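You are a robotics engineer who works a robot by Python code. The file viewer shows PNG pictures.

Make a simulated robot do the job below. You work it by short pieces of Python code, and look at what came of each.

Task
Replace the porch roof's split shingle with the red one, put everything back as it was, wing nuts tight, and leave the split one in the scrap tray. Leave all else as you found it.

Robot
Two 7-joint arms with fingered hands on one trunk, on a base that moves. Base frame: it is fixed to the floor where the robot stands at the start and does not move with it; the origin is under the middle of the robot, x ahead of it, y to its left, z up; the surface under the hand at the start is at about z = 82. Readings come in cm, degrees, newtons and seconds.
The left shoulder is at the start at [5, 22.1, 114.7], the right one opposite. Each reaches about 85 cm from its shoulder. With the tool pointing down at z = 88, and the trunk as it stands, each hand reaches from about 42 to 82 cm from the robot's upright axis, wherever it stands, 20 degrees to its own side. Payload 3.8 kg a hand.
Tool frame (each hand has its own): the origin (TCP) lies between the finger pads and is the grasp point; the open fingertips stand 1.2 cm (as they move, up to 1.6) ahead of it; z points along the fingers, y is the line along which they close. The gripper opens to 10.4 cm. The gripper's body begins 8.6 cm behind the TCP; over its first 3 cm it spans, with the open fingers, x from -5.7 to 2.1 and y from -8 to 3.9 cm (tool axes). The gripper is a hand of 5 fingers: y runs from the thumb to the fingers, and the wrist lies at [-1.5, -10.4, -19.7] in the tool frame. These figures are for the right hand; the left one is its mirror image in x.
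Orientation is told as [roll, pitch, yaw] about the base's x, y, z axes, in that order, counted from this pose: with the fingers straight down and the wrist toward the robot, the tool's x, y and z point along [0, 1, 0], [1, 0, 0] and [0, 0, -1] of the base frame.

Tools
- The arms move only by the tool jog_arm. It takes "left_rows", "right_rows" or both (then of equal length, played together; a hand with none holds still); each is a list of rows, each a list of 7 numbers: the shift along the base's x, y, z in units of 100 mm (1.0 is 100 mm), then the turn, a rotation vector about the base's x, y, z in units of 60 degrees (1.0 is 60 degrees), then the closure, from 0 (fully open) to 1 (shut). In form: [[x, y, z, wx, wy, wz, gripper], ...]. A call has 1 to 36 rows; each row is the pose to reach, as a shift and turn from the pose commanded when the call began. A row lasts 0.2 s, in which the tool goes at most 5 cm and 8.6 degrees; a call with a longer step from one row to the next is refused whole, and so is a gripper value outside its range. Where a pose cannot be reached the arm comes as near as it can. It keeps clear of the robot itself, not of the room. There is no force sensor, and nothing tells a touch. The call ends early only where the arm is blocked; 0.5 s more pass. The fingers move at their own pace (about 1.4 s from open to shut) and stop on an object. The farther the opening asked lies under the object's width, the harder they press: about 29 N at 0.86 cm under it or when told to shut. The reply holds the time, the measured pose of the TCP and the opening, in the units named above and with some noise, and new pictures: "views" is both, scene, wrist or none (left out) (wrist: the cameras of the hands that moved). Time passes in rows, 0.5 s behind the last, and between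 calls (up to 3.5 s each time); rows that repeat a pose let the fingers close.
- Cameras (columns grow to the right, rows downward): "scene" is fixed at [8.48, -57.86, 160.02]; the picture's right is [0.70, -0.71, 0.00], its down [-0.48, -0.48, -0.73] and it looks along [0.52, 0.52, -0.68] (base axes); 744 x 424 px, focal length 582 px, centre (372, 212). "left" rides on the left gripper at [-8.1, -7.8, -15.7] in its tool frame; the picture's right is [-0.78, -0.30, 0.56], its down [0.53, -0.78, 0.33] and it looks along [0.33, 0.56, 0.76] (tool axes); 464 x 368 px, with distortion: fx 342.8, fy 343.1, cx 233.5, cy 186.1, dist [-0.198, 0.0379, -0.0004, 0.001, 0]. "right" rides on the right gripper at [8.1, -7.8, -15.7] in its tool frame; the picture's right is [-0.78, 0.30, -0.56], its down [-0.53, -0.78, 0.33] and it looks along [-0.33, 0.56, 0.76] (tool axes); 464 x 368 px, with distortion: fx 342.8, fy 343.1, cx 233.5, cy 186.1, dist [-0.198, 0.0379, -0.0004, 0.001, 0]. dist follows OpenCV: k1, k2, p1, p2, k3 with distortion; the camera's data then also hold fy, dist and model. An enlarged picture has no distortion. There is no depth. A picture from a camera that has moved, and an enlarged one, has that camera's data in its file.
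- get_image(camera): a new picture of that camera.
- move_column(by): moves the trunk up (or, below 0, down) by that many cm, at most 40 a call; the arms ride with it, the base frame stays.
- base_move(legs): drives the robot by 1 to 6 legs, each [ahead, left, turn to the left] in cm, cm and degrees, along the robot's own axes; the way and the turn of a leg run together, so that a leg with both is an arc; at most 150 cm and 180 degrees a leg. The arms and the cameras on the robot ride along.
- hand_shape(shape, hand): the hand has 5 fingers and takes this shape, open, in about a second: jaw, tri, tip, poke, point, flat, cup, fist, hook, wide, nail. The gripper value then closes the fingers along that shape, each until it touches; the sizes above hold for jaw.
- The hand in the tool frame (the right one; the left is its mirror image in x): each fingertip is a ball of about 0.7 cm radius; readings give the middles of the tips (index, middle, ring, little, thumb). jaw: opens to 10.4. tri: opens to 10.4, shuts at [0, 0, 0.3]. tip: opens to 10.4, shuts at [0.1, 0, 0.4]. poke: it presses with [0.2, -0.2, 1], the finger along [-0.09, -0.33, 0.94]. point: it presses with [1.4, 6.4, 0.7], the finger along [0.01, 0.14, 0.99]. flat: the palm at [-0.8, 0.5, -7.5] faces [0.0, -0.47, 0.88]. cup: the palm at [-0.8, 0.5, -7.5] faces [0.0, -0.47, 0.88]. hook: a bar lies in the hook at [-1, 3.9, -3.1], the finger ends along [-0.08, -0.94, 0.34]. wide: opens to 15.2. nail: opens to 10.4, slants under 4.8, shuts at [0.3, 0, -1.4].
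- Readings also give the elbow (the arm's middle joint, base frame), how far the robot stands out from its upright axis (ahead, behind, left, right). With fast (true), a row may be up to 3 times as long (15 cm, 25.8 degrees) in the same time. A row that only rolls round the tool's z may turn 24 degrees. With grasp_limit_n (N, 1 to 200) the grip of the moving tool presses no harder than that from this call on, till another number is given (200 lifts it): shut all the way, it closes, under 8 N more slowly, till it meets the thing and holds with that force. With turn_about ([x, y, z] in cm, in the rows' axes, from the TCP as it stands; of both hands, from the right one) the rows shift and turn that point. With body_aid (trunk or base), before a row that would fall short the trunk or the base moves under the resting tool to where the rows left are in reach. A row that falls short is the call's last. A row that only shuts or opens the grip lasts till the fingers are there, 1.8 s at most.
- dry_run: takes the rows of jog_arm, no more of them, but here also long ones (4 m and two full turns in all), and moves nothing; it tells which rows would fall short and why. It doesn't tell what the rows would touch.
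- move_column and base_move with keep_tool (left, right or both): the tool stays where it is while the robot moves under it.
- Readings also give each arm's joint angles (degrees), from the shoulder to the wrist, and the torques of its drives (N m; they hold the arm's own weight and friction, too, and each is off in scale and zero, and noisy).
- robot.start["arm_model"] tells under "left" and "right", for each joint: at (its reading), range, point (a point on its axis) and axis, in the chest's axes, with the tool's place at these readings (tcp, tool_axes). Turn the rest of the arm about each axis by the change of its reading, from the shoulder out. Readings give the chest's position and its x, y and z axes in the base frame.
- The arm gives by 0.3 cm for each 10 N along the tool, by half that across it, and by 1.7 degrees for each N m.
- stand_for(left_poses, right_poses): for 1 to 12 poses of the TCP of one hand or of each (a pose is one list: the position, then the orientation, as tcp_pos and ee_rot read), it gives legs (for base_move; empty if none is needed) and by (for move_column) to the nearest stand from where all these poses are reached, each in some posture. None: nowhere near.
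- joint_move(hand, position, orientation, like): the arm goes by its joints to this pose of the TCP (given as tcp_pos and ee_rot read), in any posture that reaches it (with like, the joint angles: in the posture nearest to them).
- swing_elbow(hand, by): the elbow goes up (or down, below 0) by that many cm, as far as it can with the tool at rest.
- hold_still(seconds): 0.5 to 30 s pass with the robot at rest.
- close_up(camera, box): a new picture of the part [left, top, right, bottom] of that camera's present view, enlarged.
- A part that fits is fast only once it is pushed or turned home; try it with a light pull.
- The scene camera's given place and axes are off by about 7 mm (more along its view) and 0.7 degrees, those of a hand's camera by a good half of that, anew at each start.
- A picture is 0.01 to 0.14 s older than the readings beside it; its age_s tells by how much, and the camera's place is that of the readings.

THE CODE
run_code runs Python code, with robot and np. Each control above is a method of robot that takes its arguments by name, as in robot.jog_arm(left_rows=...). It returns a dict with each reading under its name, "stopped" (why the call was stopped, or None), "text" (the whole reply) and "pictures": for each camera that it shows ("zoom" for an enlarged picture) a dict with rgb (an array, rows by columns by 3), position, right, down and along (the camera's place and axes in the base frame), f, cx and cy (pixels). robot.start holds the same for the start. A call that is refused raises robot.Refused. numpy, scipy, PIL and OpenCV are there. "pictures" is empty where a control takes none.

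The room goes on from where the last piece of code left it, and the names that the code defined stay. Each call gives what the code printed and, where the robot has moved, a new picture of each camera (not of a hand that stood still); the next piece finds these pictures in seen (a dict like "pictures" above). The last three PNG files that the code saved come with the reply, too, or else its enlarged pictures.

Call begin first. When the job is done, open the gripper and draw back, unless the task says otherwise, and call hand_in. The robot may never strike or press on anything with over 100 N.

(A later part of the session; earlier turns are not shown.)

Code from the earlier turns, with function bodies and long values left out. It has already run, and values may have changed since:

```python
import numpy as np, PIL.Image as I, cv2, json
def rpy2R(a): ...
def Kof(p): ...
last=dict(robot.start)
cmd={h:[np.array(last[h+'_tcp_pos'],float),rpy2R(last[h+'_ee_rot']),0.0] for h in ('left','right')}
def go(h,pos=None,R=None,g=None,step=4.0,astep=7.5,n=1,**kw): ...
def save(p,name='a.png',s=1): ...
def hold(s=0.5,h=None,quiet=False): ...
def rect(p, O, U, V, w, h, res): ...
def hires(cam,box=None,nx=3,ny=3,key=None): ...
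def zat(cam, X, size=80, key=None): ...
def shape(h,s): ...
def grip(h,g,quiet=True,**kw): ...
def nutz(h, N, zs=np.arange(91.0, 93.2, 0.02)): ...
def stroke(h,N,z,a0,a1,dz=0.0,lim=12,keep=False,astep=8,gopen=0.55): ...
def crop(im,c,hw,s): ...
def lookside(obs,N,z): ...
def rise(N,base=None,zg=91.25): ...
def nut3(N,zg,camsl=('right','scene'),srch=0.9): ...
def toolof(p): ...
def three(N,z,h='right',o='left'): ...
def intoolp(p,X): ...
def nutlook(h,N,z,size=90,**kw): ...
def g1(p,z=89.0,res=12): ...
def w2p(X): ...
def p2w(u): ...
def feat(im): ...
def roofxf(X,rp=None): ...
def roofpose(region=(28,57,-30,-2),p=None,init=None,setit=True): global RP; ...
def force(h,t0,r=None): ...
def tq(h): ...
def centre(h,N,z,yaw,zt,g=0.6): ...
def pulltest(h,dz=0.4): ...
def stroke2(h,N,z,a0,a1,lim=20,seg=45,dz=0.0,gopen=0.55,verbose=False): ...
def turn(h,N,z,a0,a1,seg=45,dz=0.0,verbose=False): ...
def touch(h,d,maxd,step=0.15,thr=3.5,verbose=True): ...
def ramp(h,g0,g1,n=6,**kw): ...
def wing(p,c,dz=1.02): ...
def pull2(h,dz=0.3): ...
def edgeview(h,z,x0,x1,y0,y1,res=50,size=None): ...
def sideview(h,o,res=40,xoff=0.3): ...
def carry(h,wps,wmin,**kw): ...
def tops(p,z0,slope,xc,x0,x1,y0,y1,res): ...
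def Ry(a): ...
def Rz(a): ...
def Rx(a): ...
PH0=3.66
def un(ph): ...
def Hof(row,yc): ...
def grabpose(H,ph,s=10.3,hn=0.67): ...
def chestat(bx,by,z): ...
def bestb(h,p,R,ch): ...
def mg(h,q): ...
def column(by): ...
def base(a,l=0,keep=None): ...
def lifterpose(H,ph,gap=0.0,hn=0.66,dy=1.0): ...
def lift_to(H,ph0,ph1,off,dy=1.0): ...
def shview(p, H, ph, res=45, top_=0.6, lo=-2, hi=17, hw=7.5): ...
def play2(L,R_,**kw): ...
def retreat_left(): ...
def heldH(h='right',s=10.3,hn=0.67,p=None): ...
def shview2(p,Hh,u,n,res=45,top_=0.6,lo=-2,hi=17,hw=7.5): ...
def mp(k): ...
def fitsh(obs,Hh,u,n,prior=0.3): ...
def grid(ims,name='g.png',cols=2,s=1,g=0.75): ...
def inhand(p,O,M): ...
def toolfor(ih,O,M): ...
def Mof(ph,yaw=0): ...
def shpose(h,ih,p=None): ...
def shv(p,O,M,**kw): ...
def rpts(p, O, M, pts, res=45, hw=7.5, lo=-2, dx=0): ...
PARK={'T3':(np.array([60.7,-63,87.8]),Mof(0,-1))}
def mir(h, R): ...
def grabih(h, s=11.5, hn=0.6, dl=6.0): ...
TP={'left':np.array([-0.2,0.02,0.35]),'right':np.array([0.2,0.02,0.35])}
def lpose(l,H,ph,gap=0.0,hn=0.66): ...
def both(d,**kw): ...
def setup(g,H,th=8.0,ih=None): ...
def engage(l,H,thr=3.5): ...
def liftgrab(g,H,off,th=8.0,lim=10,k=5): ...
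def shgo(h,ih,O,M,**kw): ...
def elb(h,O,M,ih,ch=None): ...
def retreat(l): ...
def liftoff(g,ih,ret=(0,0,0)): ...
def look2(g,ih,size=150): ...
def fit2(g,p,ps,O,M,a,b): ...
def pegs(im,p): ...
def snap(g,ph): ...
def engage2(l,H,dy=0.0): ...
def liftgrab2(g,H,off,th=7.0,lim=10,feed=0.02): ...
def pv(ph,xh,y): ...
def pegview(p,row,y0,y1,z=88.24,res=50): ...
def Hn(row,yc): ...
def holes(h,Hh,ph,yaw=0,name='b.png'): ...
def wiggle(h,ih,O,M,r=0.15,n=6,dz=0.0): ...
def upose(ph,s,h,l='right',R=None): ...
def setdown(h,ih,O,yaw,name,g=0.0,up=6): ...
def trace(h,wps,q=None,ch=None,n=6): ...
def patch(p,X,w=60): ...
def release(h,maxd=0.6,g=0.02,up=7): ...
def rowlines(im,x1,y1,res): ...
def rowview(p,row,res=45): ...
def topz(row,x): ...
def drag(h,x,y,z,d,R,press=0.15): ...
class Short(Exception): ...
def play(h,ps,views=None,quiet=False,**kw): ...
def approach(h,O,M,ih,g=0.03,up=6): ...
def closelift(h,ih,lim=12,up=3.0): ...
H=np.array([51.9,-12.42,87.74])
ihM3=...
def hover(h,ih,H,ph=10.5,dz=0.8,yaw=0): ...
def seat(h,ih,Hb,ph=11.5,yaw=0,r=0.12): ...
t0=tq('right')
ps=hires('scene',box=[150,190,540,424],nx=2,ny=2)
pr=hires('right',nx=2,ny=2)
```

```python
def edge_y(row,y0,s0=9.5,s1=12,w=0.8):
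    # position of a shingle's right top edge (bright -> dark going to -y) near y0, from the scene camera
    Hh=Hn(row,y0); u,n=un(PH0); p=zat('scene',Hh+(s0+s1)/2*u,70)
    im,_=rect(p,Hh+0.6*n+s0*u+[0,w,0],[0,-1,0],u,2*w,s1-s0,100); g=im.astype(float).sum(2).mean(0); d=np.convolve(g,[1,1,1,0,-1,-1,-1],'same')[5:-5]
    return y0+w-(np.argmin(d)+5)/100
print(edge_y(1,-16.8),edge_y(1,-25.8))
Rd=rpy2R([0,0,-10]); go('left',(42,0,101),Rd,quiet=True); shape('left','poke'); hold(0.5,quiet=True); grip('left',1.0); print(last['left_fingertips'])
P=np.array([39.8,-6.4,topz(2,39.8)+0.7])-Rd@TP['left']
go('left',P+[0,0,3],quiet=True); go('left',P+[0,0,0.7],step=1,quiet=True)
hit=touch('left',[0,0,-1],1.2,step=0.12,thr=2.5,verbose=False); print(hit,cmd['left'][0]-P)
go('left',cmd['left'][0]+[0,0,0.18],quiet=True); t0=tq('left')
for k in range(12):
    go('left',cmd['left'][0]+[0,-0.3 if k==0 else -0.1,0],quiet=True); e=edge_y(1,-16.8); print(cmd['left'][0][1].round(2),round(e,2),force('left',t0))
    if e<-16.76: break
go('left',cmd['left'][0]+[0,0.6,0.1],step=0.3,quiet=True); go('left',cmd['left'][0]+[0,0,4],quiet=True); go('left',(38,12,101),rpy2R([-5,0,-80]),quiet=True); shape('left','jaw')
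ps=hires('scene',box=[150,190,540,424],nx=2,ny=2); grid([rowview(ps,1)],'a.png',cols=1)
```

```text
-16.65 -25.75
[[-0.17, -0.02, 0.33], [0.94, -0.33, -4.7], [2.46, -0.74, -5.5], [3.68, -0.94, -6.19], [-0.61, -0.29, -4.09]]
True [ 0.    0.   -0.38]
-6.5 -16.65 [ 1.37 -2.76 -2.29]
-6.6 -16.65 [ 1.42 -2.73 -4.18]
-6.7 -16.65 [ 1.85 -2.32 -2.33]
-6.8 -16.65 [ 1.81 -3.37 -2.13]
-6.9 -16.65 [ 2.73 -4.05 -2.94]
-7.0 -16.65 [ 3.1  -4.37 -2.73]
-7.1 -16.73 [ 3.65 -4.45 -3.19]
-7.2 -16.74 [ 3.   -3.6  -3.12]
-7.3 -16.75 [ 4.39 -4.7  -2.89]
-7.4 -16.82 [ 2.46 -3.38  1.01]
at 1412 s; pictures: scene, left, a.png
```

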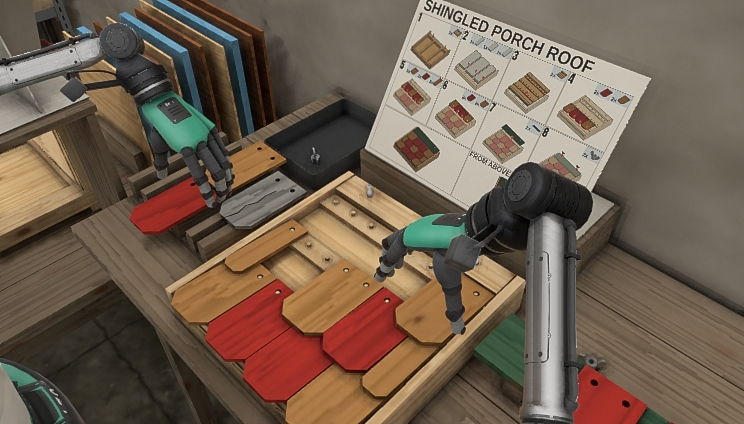

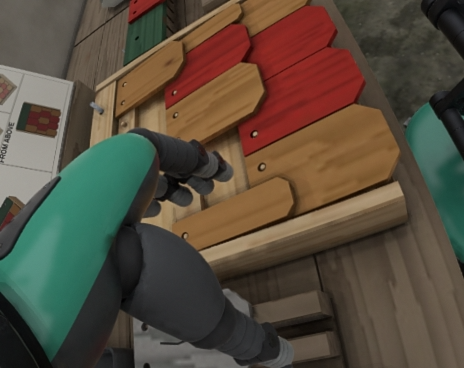

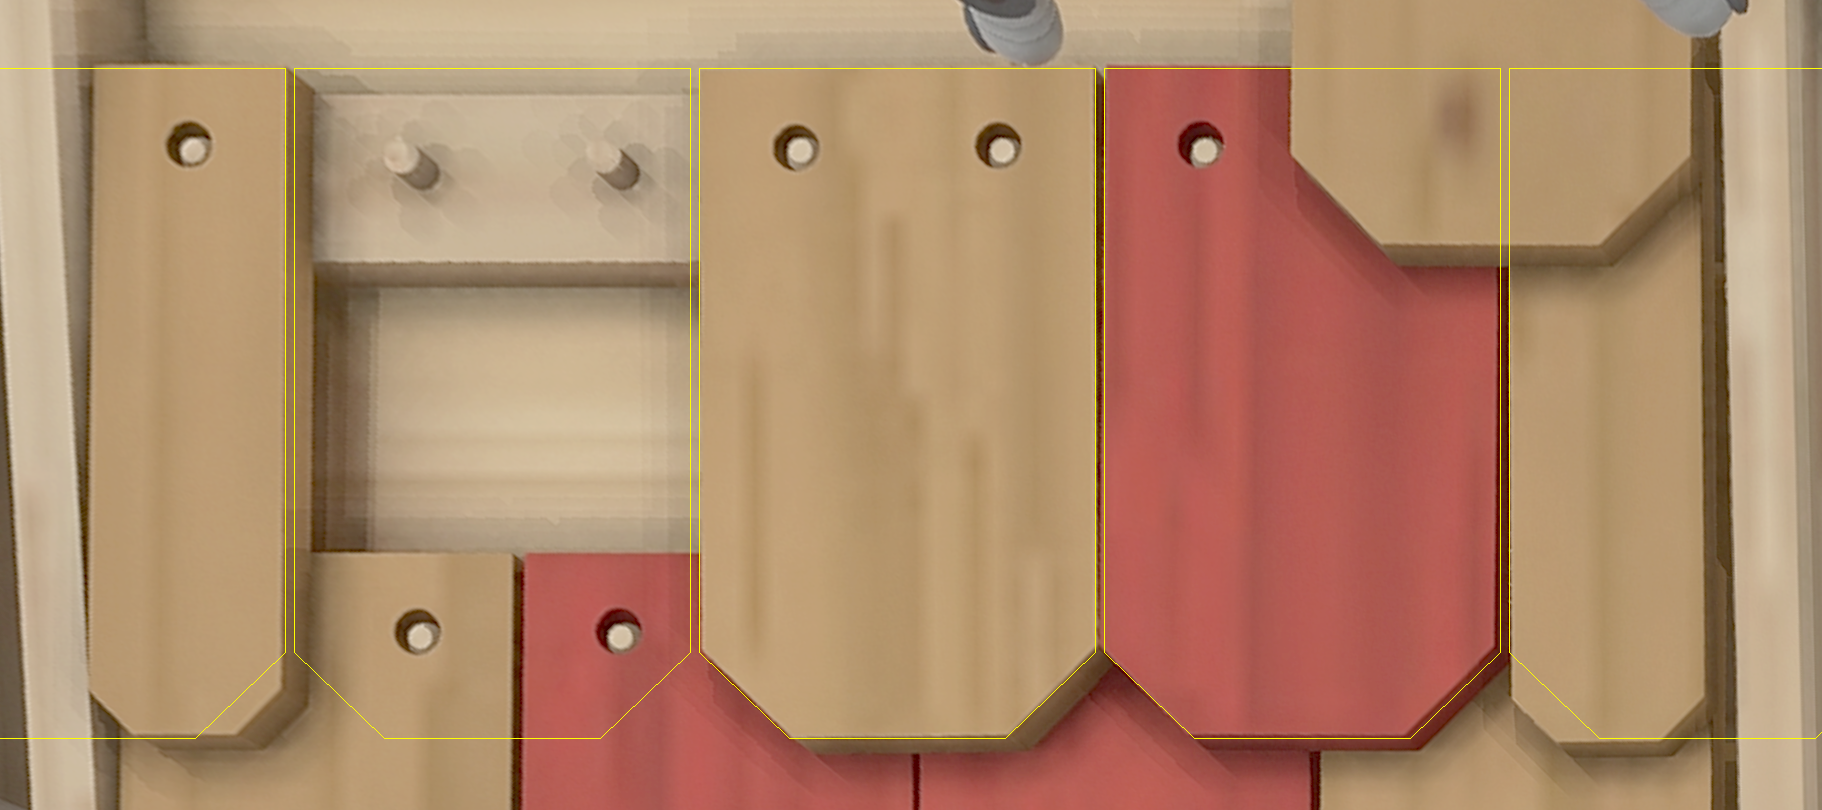

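```python
ihg=grabih('left',s=11.3,hn=0.62,dl=3.5); P,R=toolfor(ihg,*PARK['M2'])
trace('left',[(P+[0,0,6],R),(P,R)])
p=approach('left',*PARK['M2'],ihg)
```

```text
[36. 25. 94.] q [ 83.  83. -79.  88. 126. -87. -86.] e 0.0 elbow [  6.  35. 115.] wrist [ 39.  35. 113.]
[36. 25. 88.] q [ 77.  81. -82.  86. 126. -81. -92.] e 0.01 elbow [  7.  35. 114.] wrist [ 39.  35. 107.]
F [0.   0.19 0.4 ] err [-0.11 -0.04  0.09] cam [-0.07 -0.05  0.05] [6.56, 35.34, 114.16] 86.2
at 1417 s; pictures: scene, left, a.png
```

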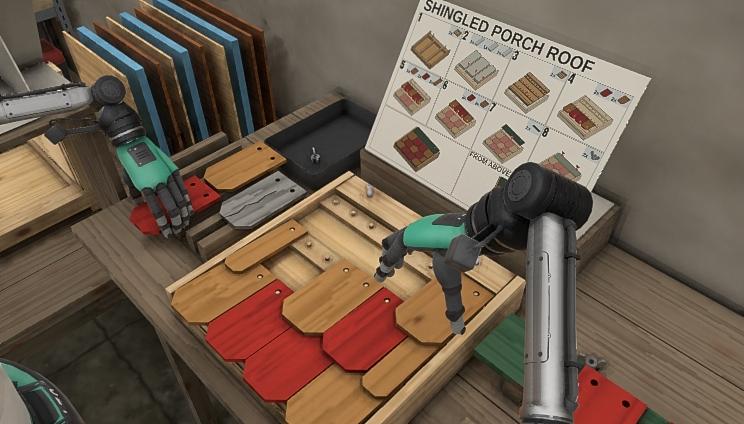

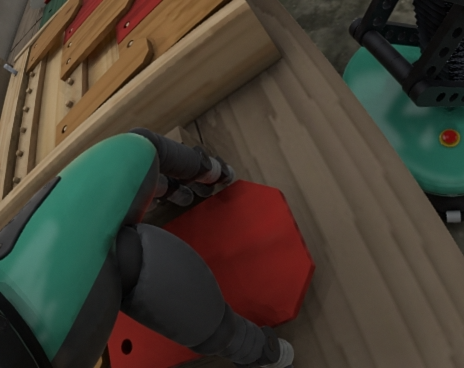

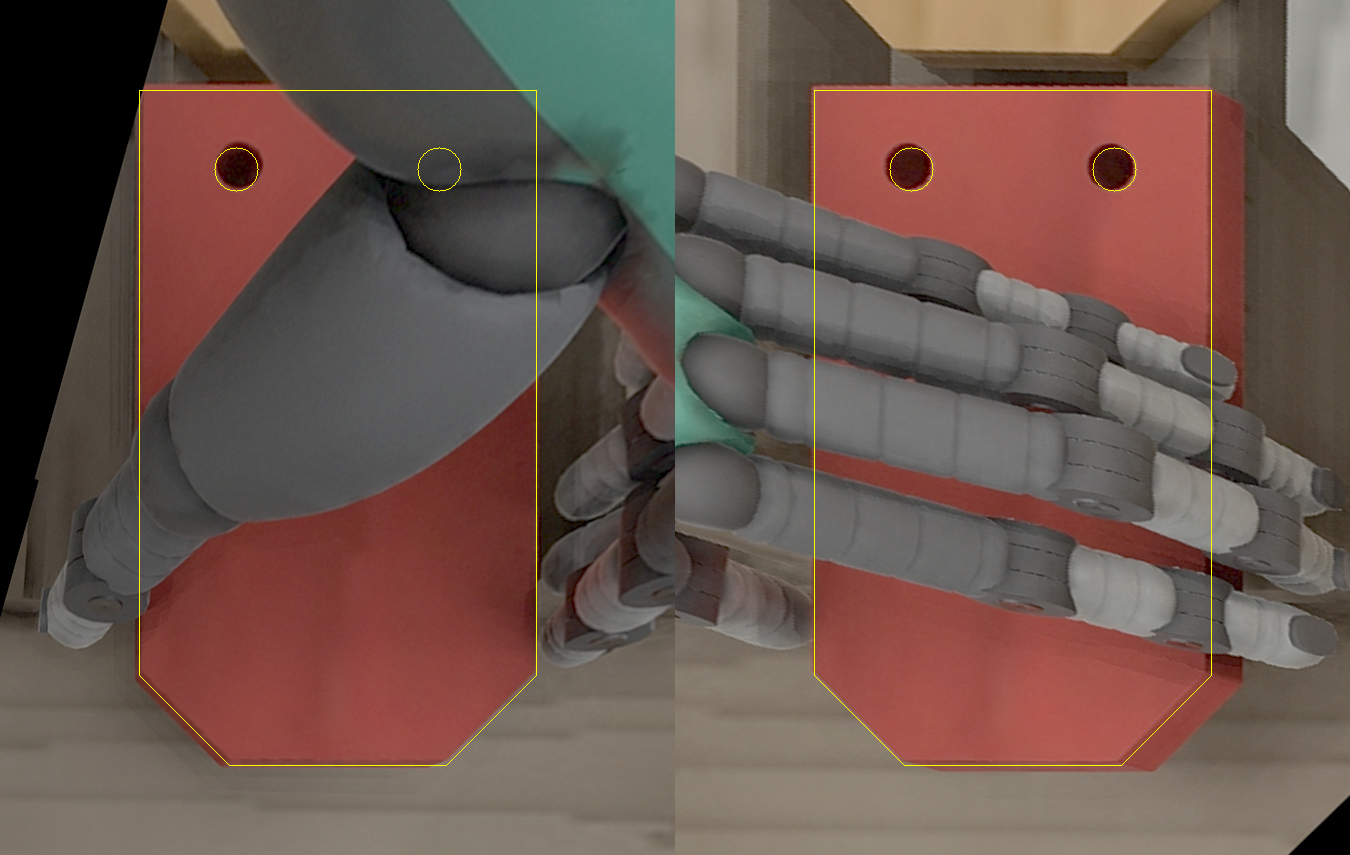

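```python
p,ps,O,M=closelift('left',ihg,up=4)
H=np.array([51.9,-3.38,87.74])
carry('left',[toolfor(ihg,np.array(O_,float),Mof(ph)) for O_,ph in [((47.5,24,94),3),((50,8,94),6),(H+[0,0,4],8)]],7.8,step=2.5); hold(0.7,quiet=True)
p,ps,O,M=look2('left',ihg)
```

```text
8.49 [[-0.5, 5.17, 0.47], [1.04, 4.96, 0.36], [2.81, 5.0, -0.03], [4.22, 4.69, -1.33], [-0.07, -4.8, 0.25]]
8.45
carried [40.47 -3.37 94.02] [-11.7, -0.1, -89.8] 8.37
at 1426 s; pictures: scene, left, a.png
```

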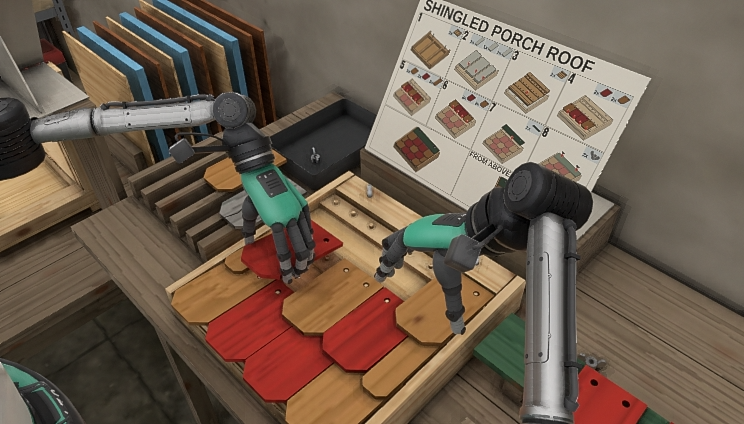

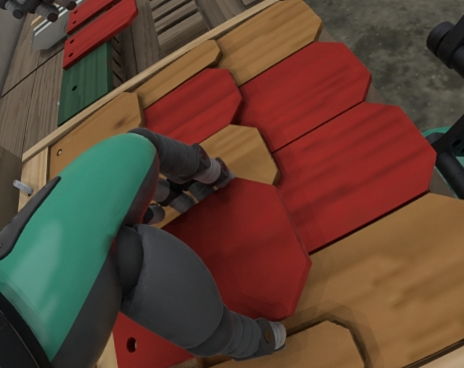

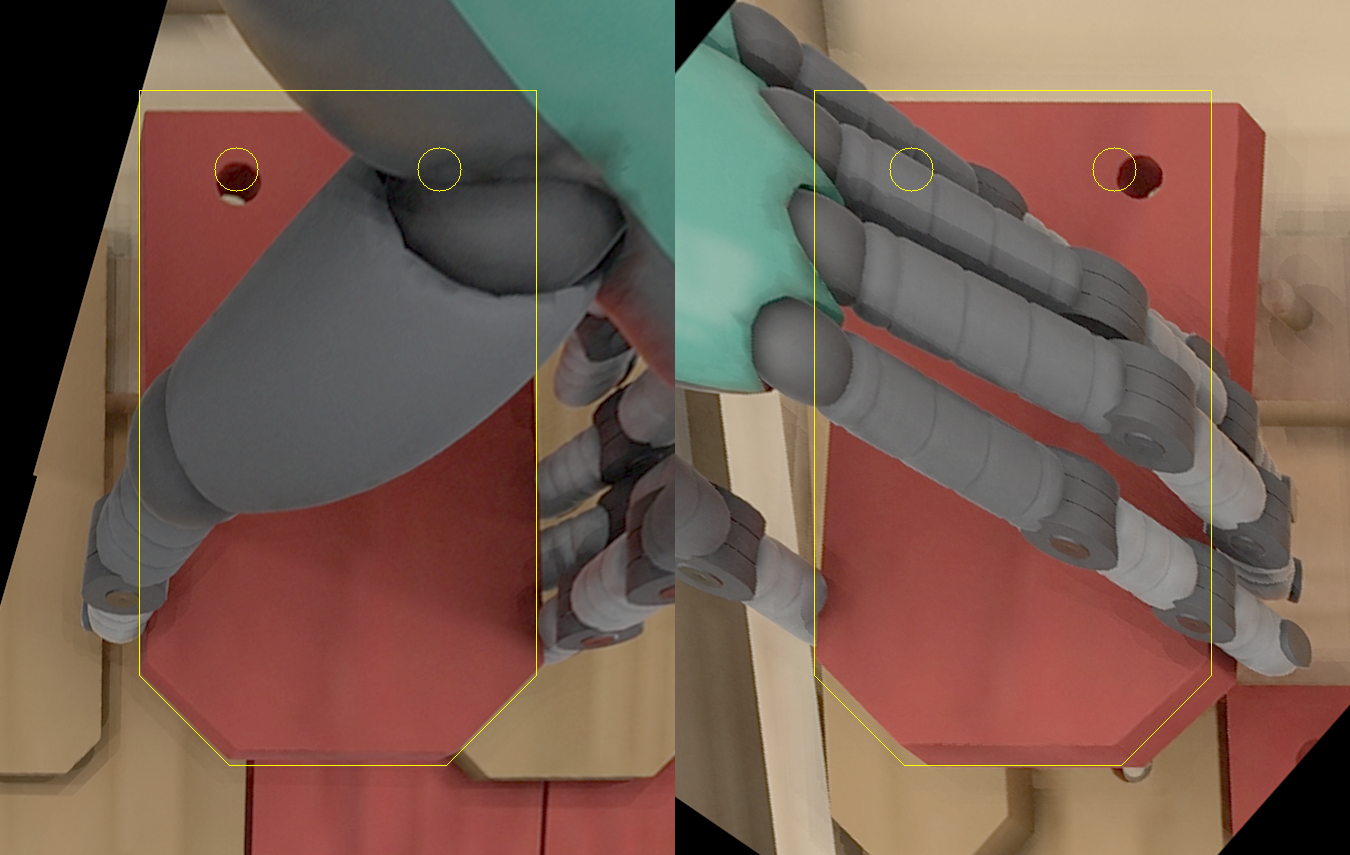

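```python
ihM2=fit2('left',p,ps,O,M,{'ol':(238,184),'hl':(146,112),'tl':(237,750),'tr':(459,750),'sl':(150,657),'sr':(546,659)},{'hr':(1238,103),'or':(1139,177),'tl':(899,744),'tr':(1115,745),'sl':(812,655),'sr':(1207,657)})
p,ps,O,M=hover('left',ihM2,H,ph=11)
```

```text
shift (to tail, right, up) [-0.25  0.15 -0.  ] turn (roll, pitch+ = tail down, yaw) [ 0.48 -3.53 -0.38] res [0.06 0.07 0.04 0.01 0.09 0.06 0.06 0.05 0.02 0.03 0.05 0.02]
O [51.88 -3.53 91.14] pitch 11.589744789470982 ih [11.56  0.22  0.53]
by camera [-0.09  0.05  0.03] by reading [ 0.1   0.27 -0.01] 8.4
at 1428 s; pictures: scene, left, a.png, b.png
```

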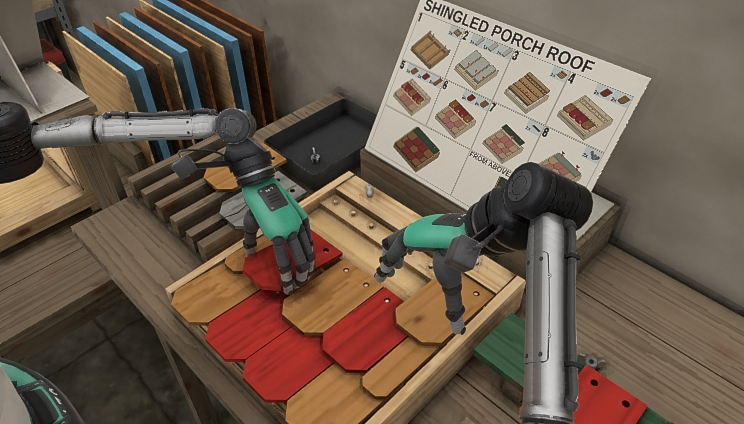

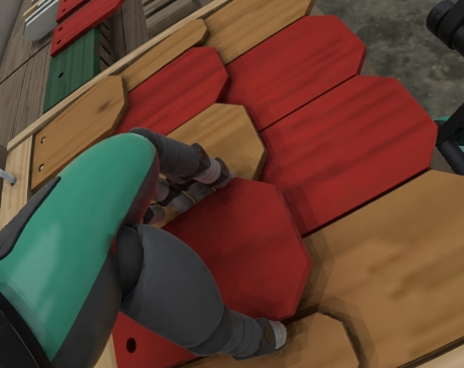

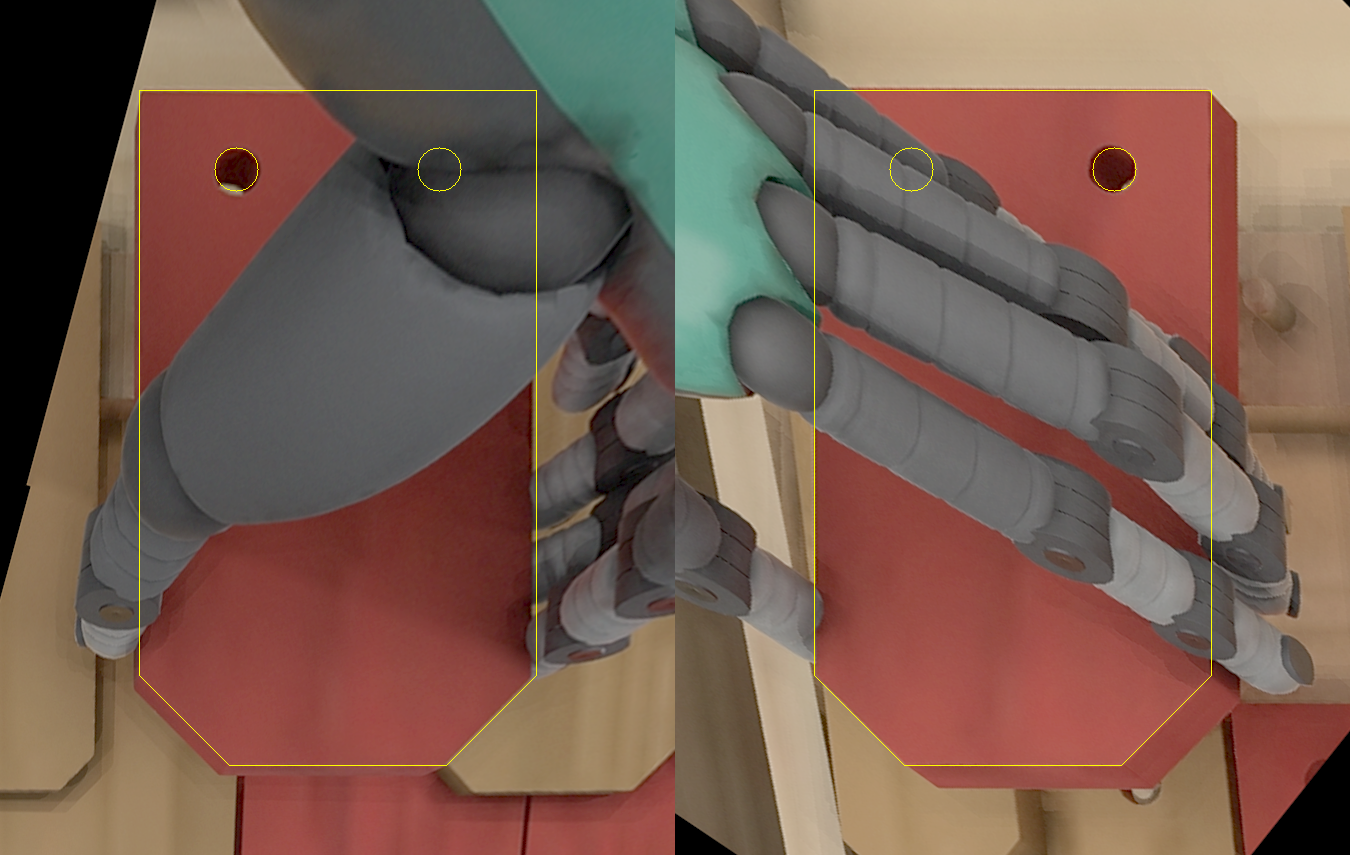

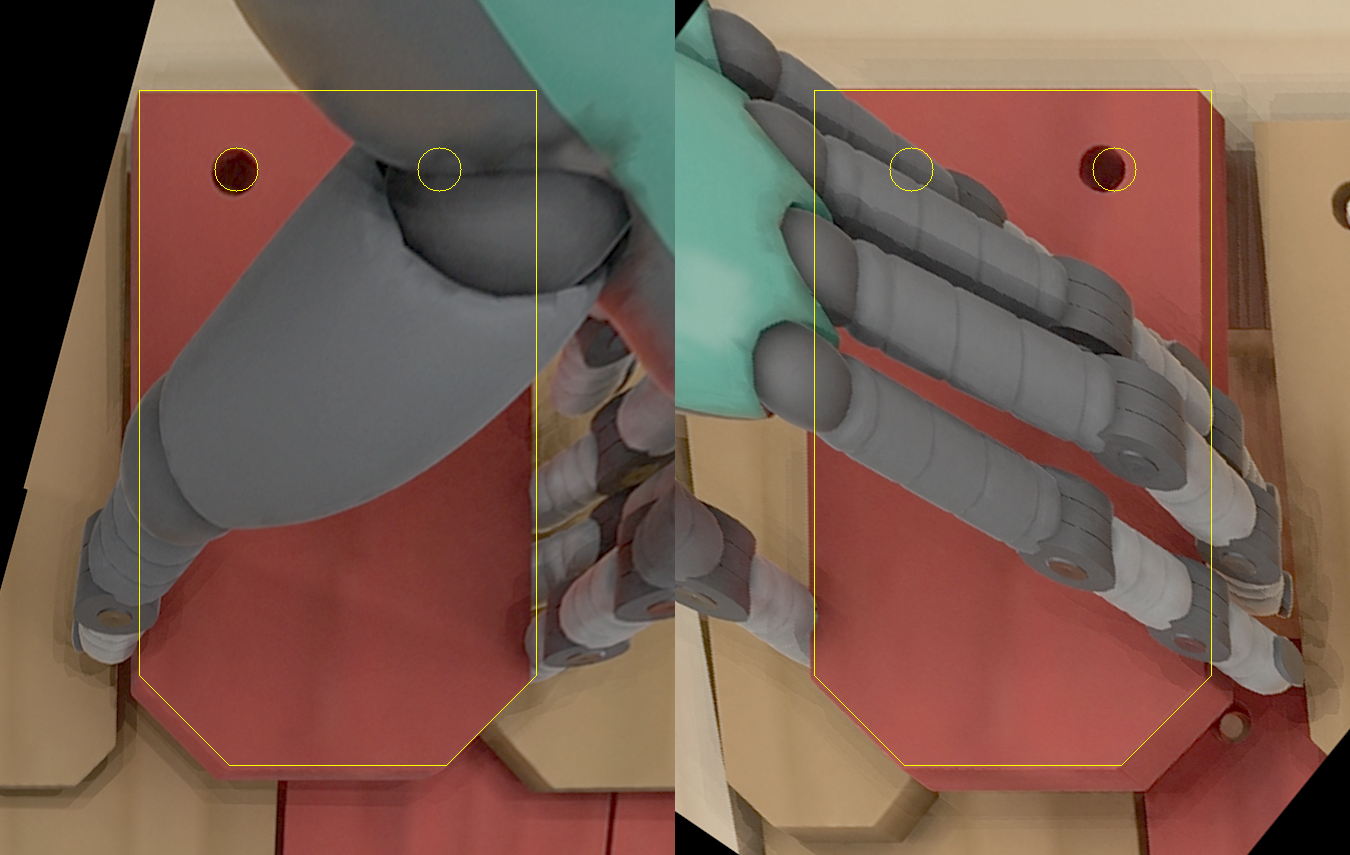

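```python
seat('left',ihM2,H+[0.0,-0.2,0],ph=11.7,yaw=-0.5)
p,ps=holes('left',H,11.7)
```

```text
0.75 [ 0.31  0.82 -0.15]
0.45 [-0.42  1.08 -0.76]
0.2 [ 0.29  0.13 -0.38]
0.0 [ 0.4   0.19 -1.26]
-0.22 [-1.16  0.9  -1.26]
[-0.45  0.25 -3.77] 8.66
at 1434 s; pictures: scene, left, b.png
```

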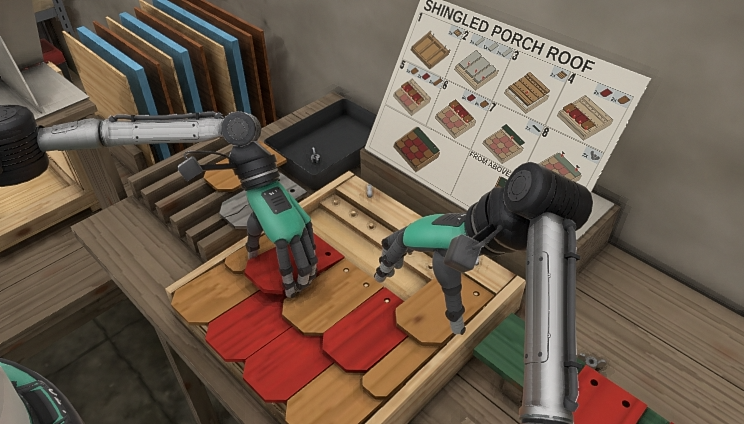

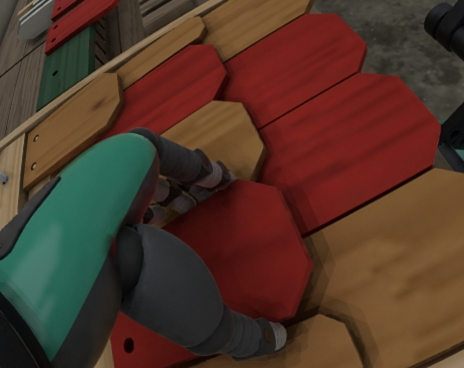

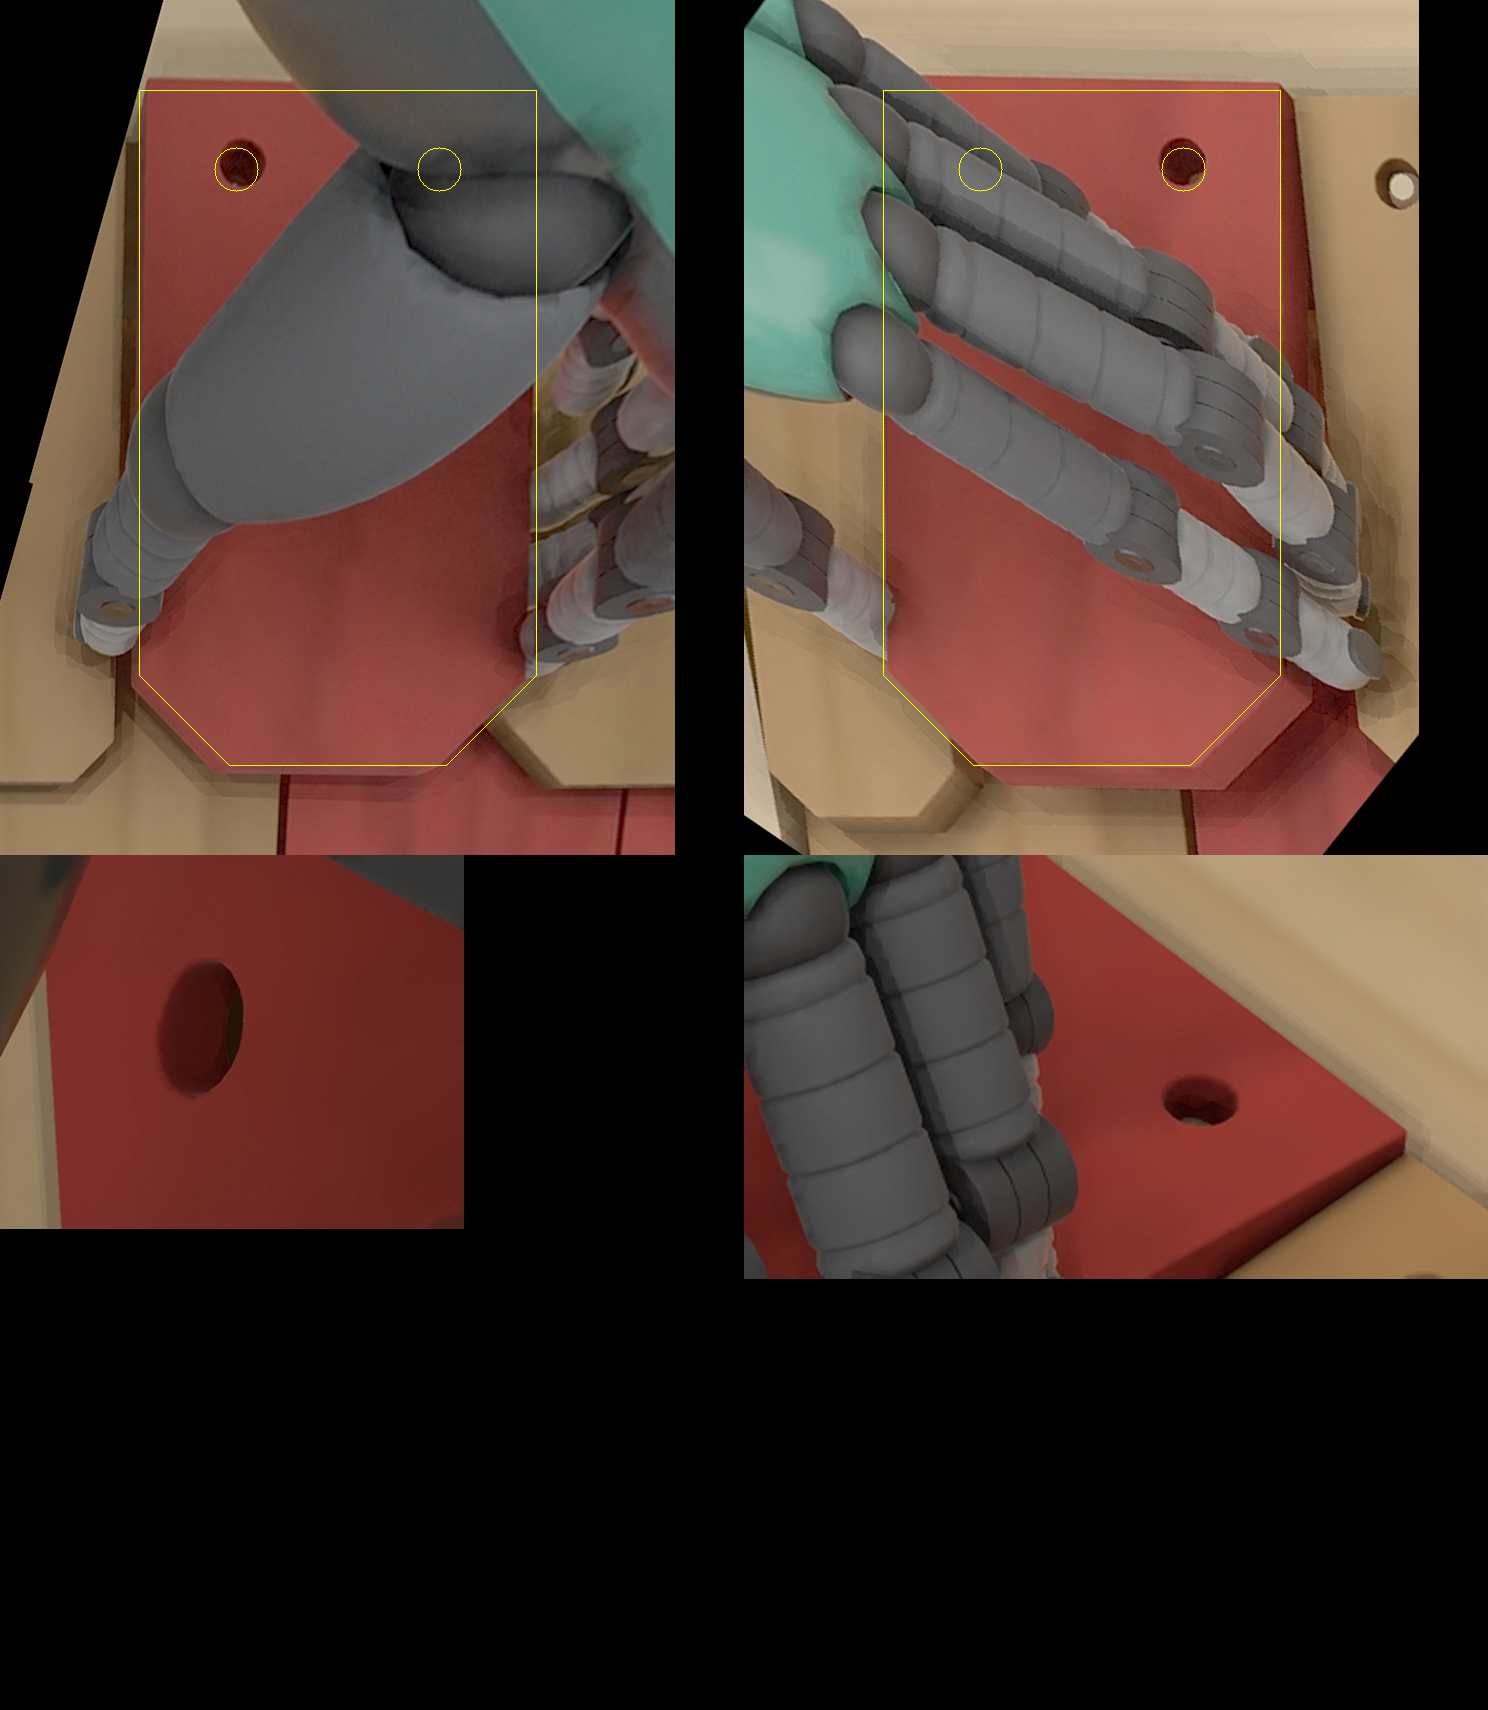

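```python
t0=tq('left'); go('left',cmd['left'][0]+[-0.17,0.0,0.08],Rz(0.5)@cmd['left'][1],step=0.06,quiet=True); hold(0.5,quiet=True); print(force('left',t0))
p,ps=holes('left',H,11.7)
```

```text
[-1.64  1.38 -0.04]
at 1435 s; pictures: scene, b.png
```

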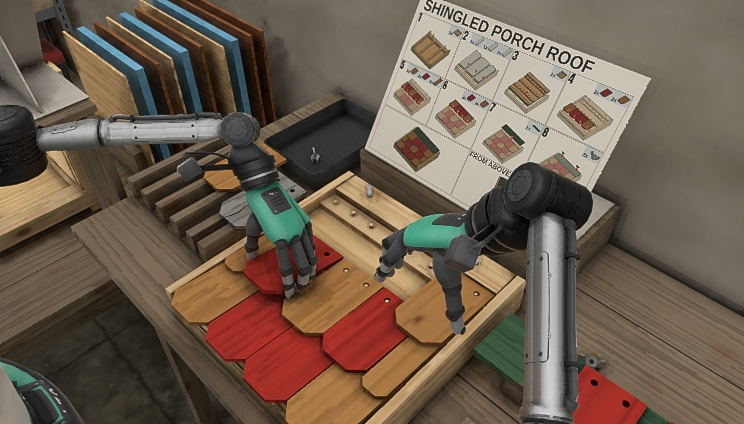

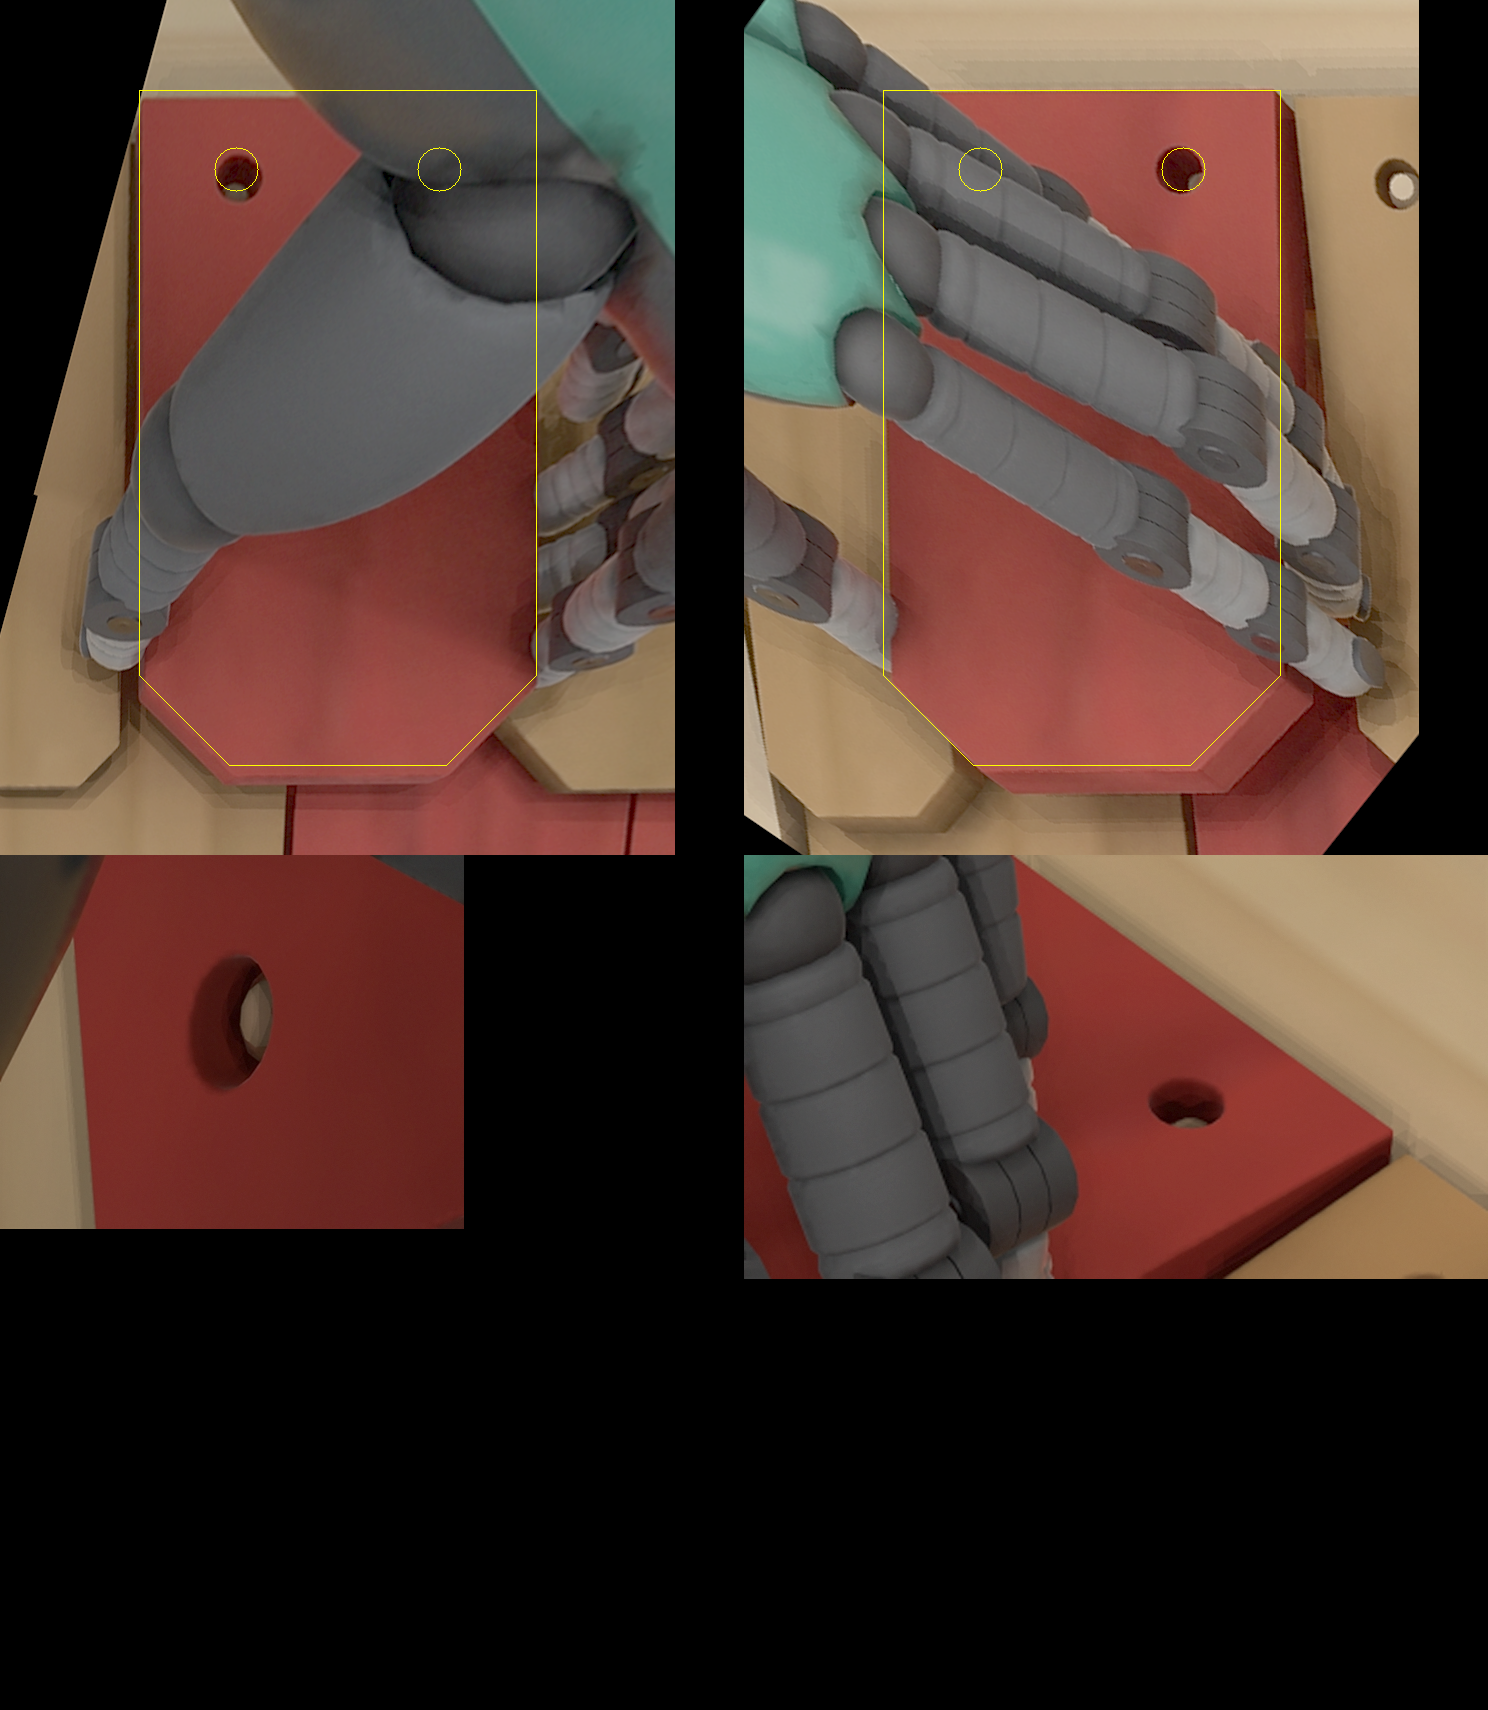

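```python
print(shpose('left',ihM2))
p,ps=holes('left',Hn(1,-3.38),11.7)
```

```text
(array([51.76, -3.44, 87.6 ]), array([[-0.98,  0.  ,  0.22],
       [-0.  , -1.  ,  0.  ],
       [ 0.22,  0.  ,  0.98]]))
at 1435 s; pictures: b.png
```

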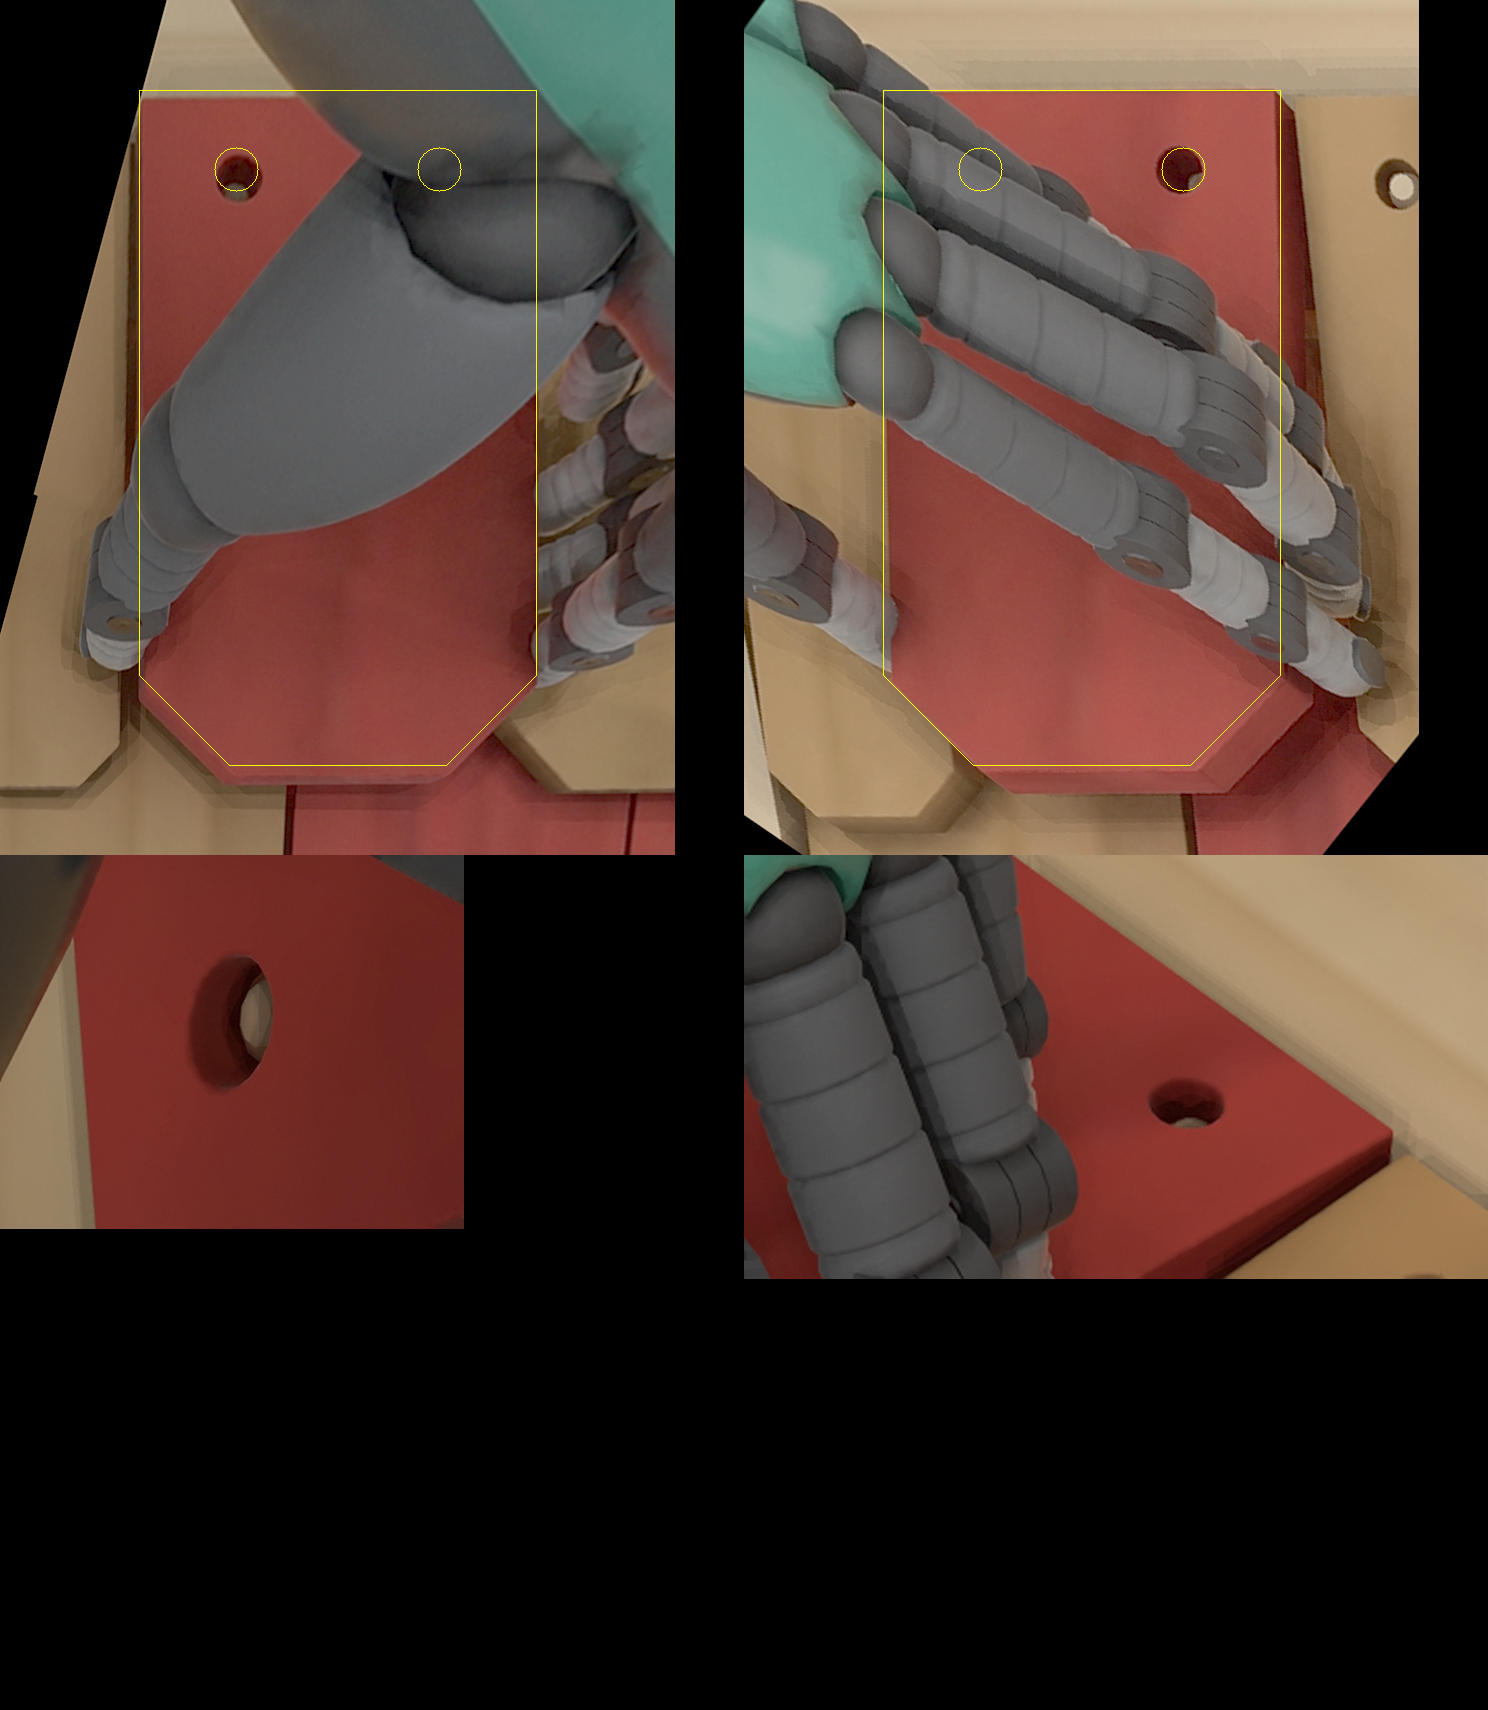

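```python
go('left',cmd['left'][0]+[0,0.08,0],quiet=True)
release('left',maxd=0.3)
go('left',[42,12,102],quiet=True)
hold(0.5,quiet=True)
p=hires('scene',box=[150,190,540,424],nx=2,ny=2)
im=rowview(p,1); save(im,'a.png') if False else None
from PIL import Image
Image.fromarray(im).save('a.png'); print(im.shape)
```

```text
lowered 0.15 [-0.78 -0.63 -3.53]
(810, 1822, 3)
at 1447 s; pictures: scene, left, a.png
```

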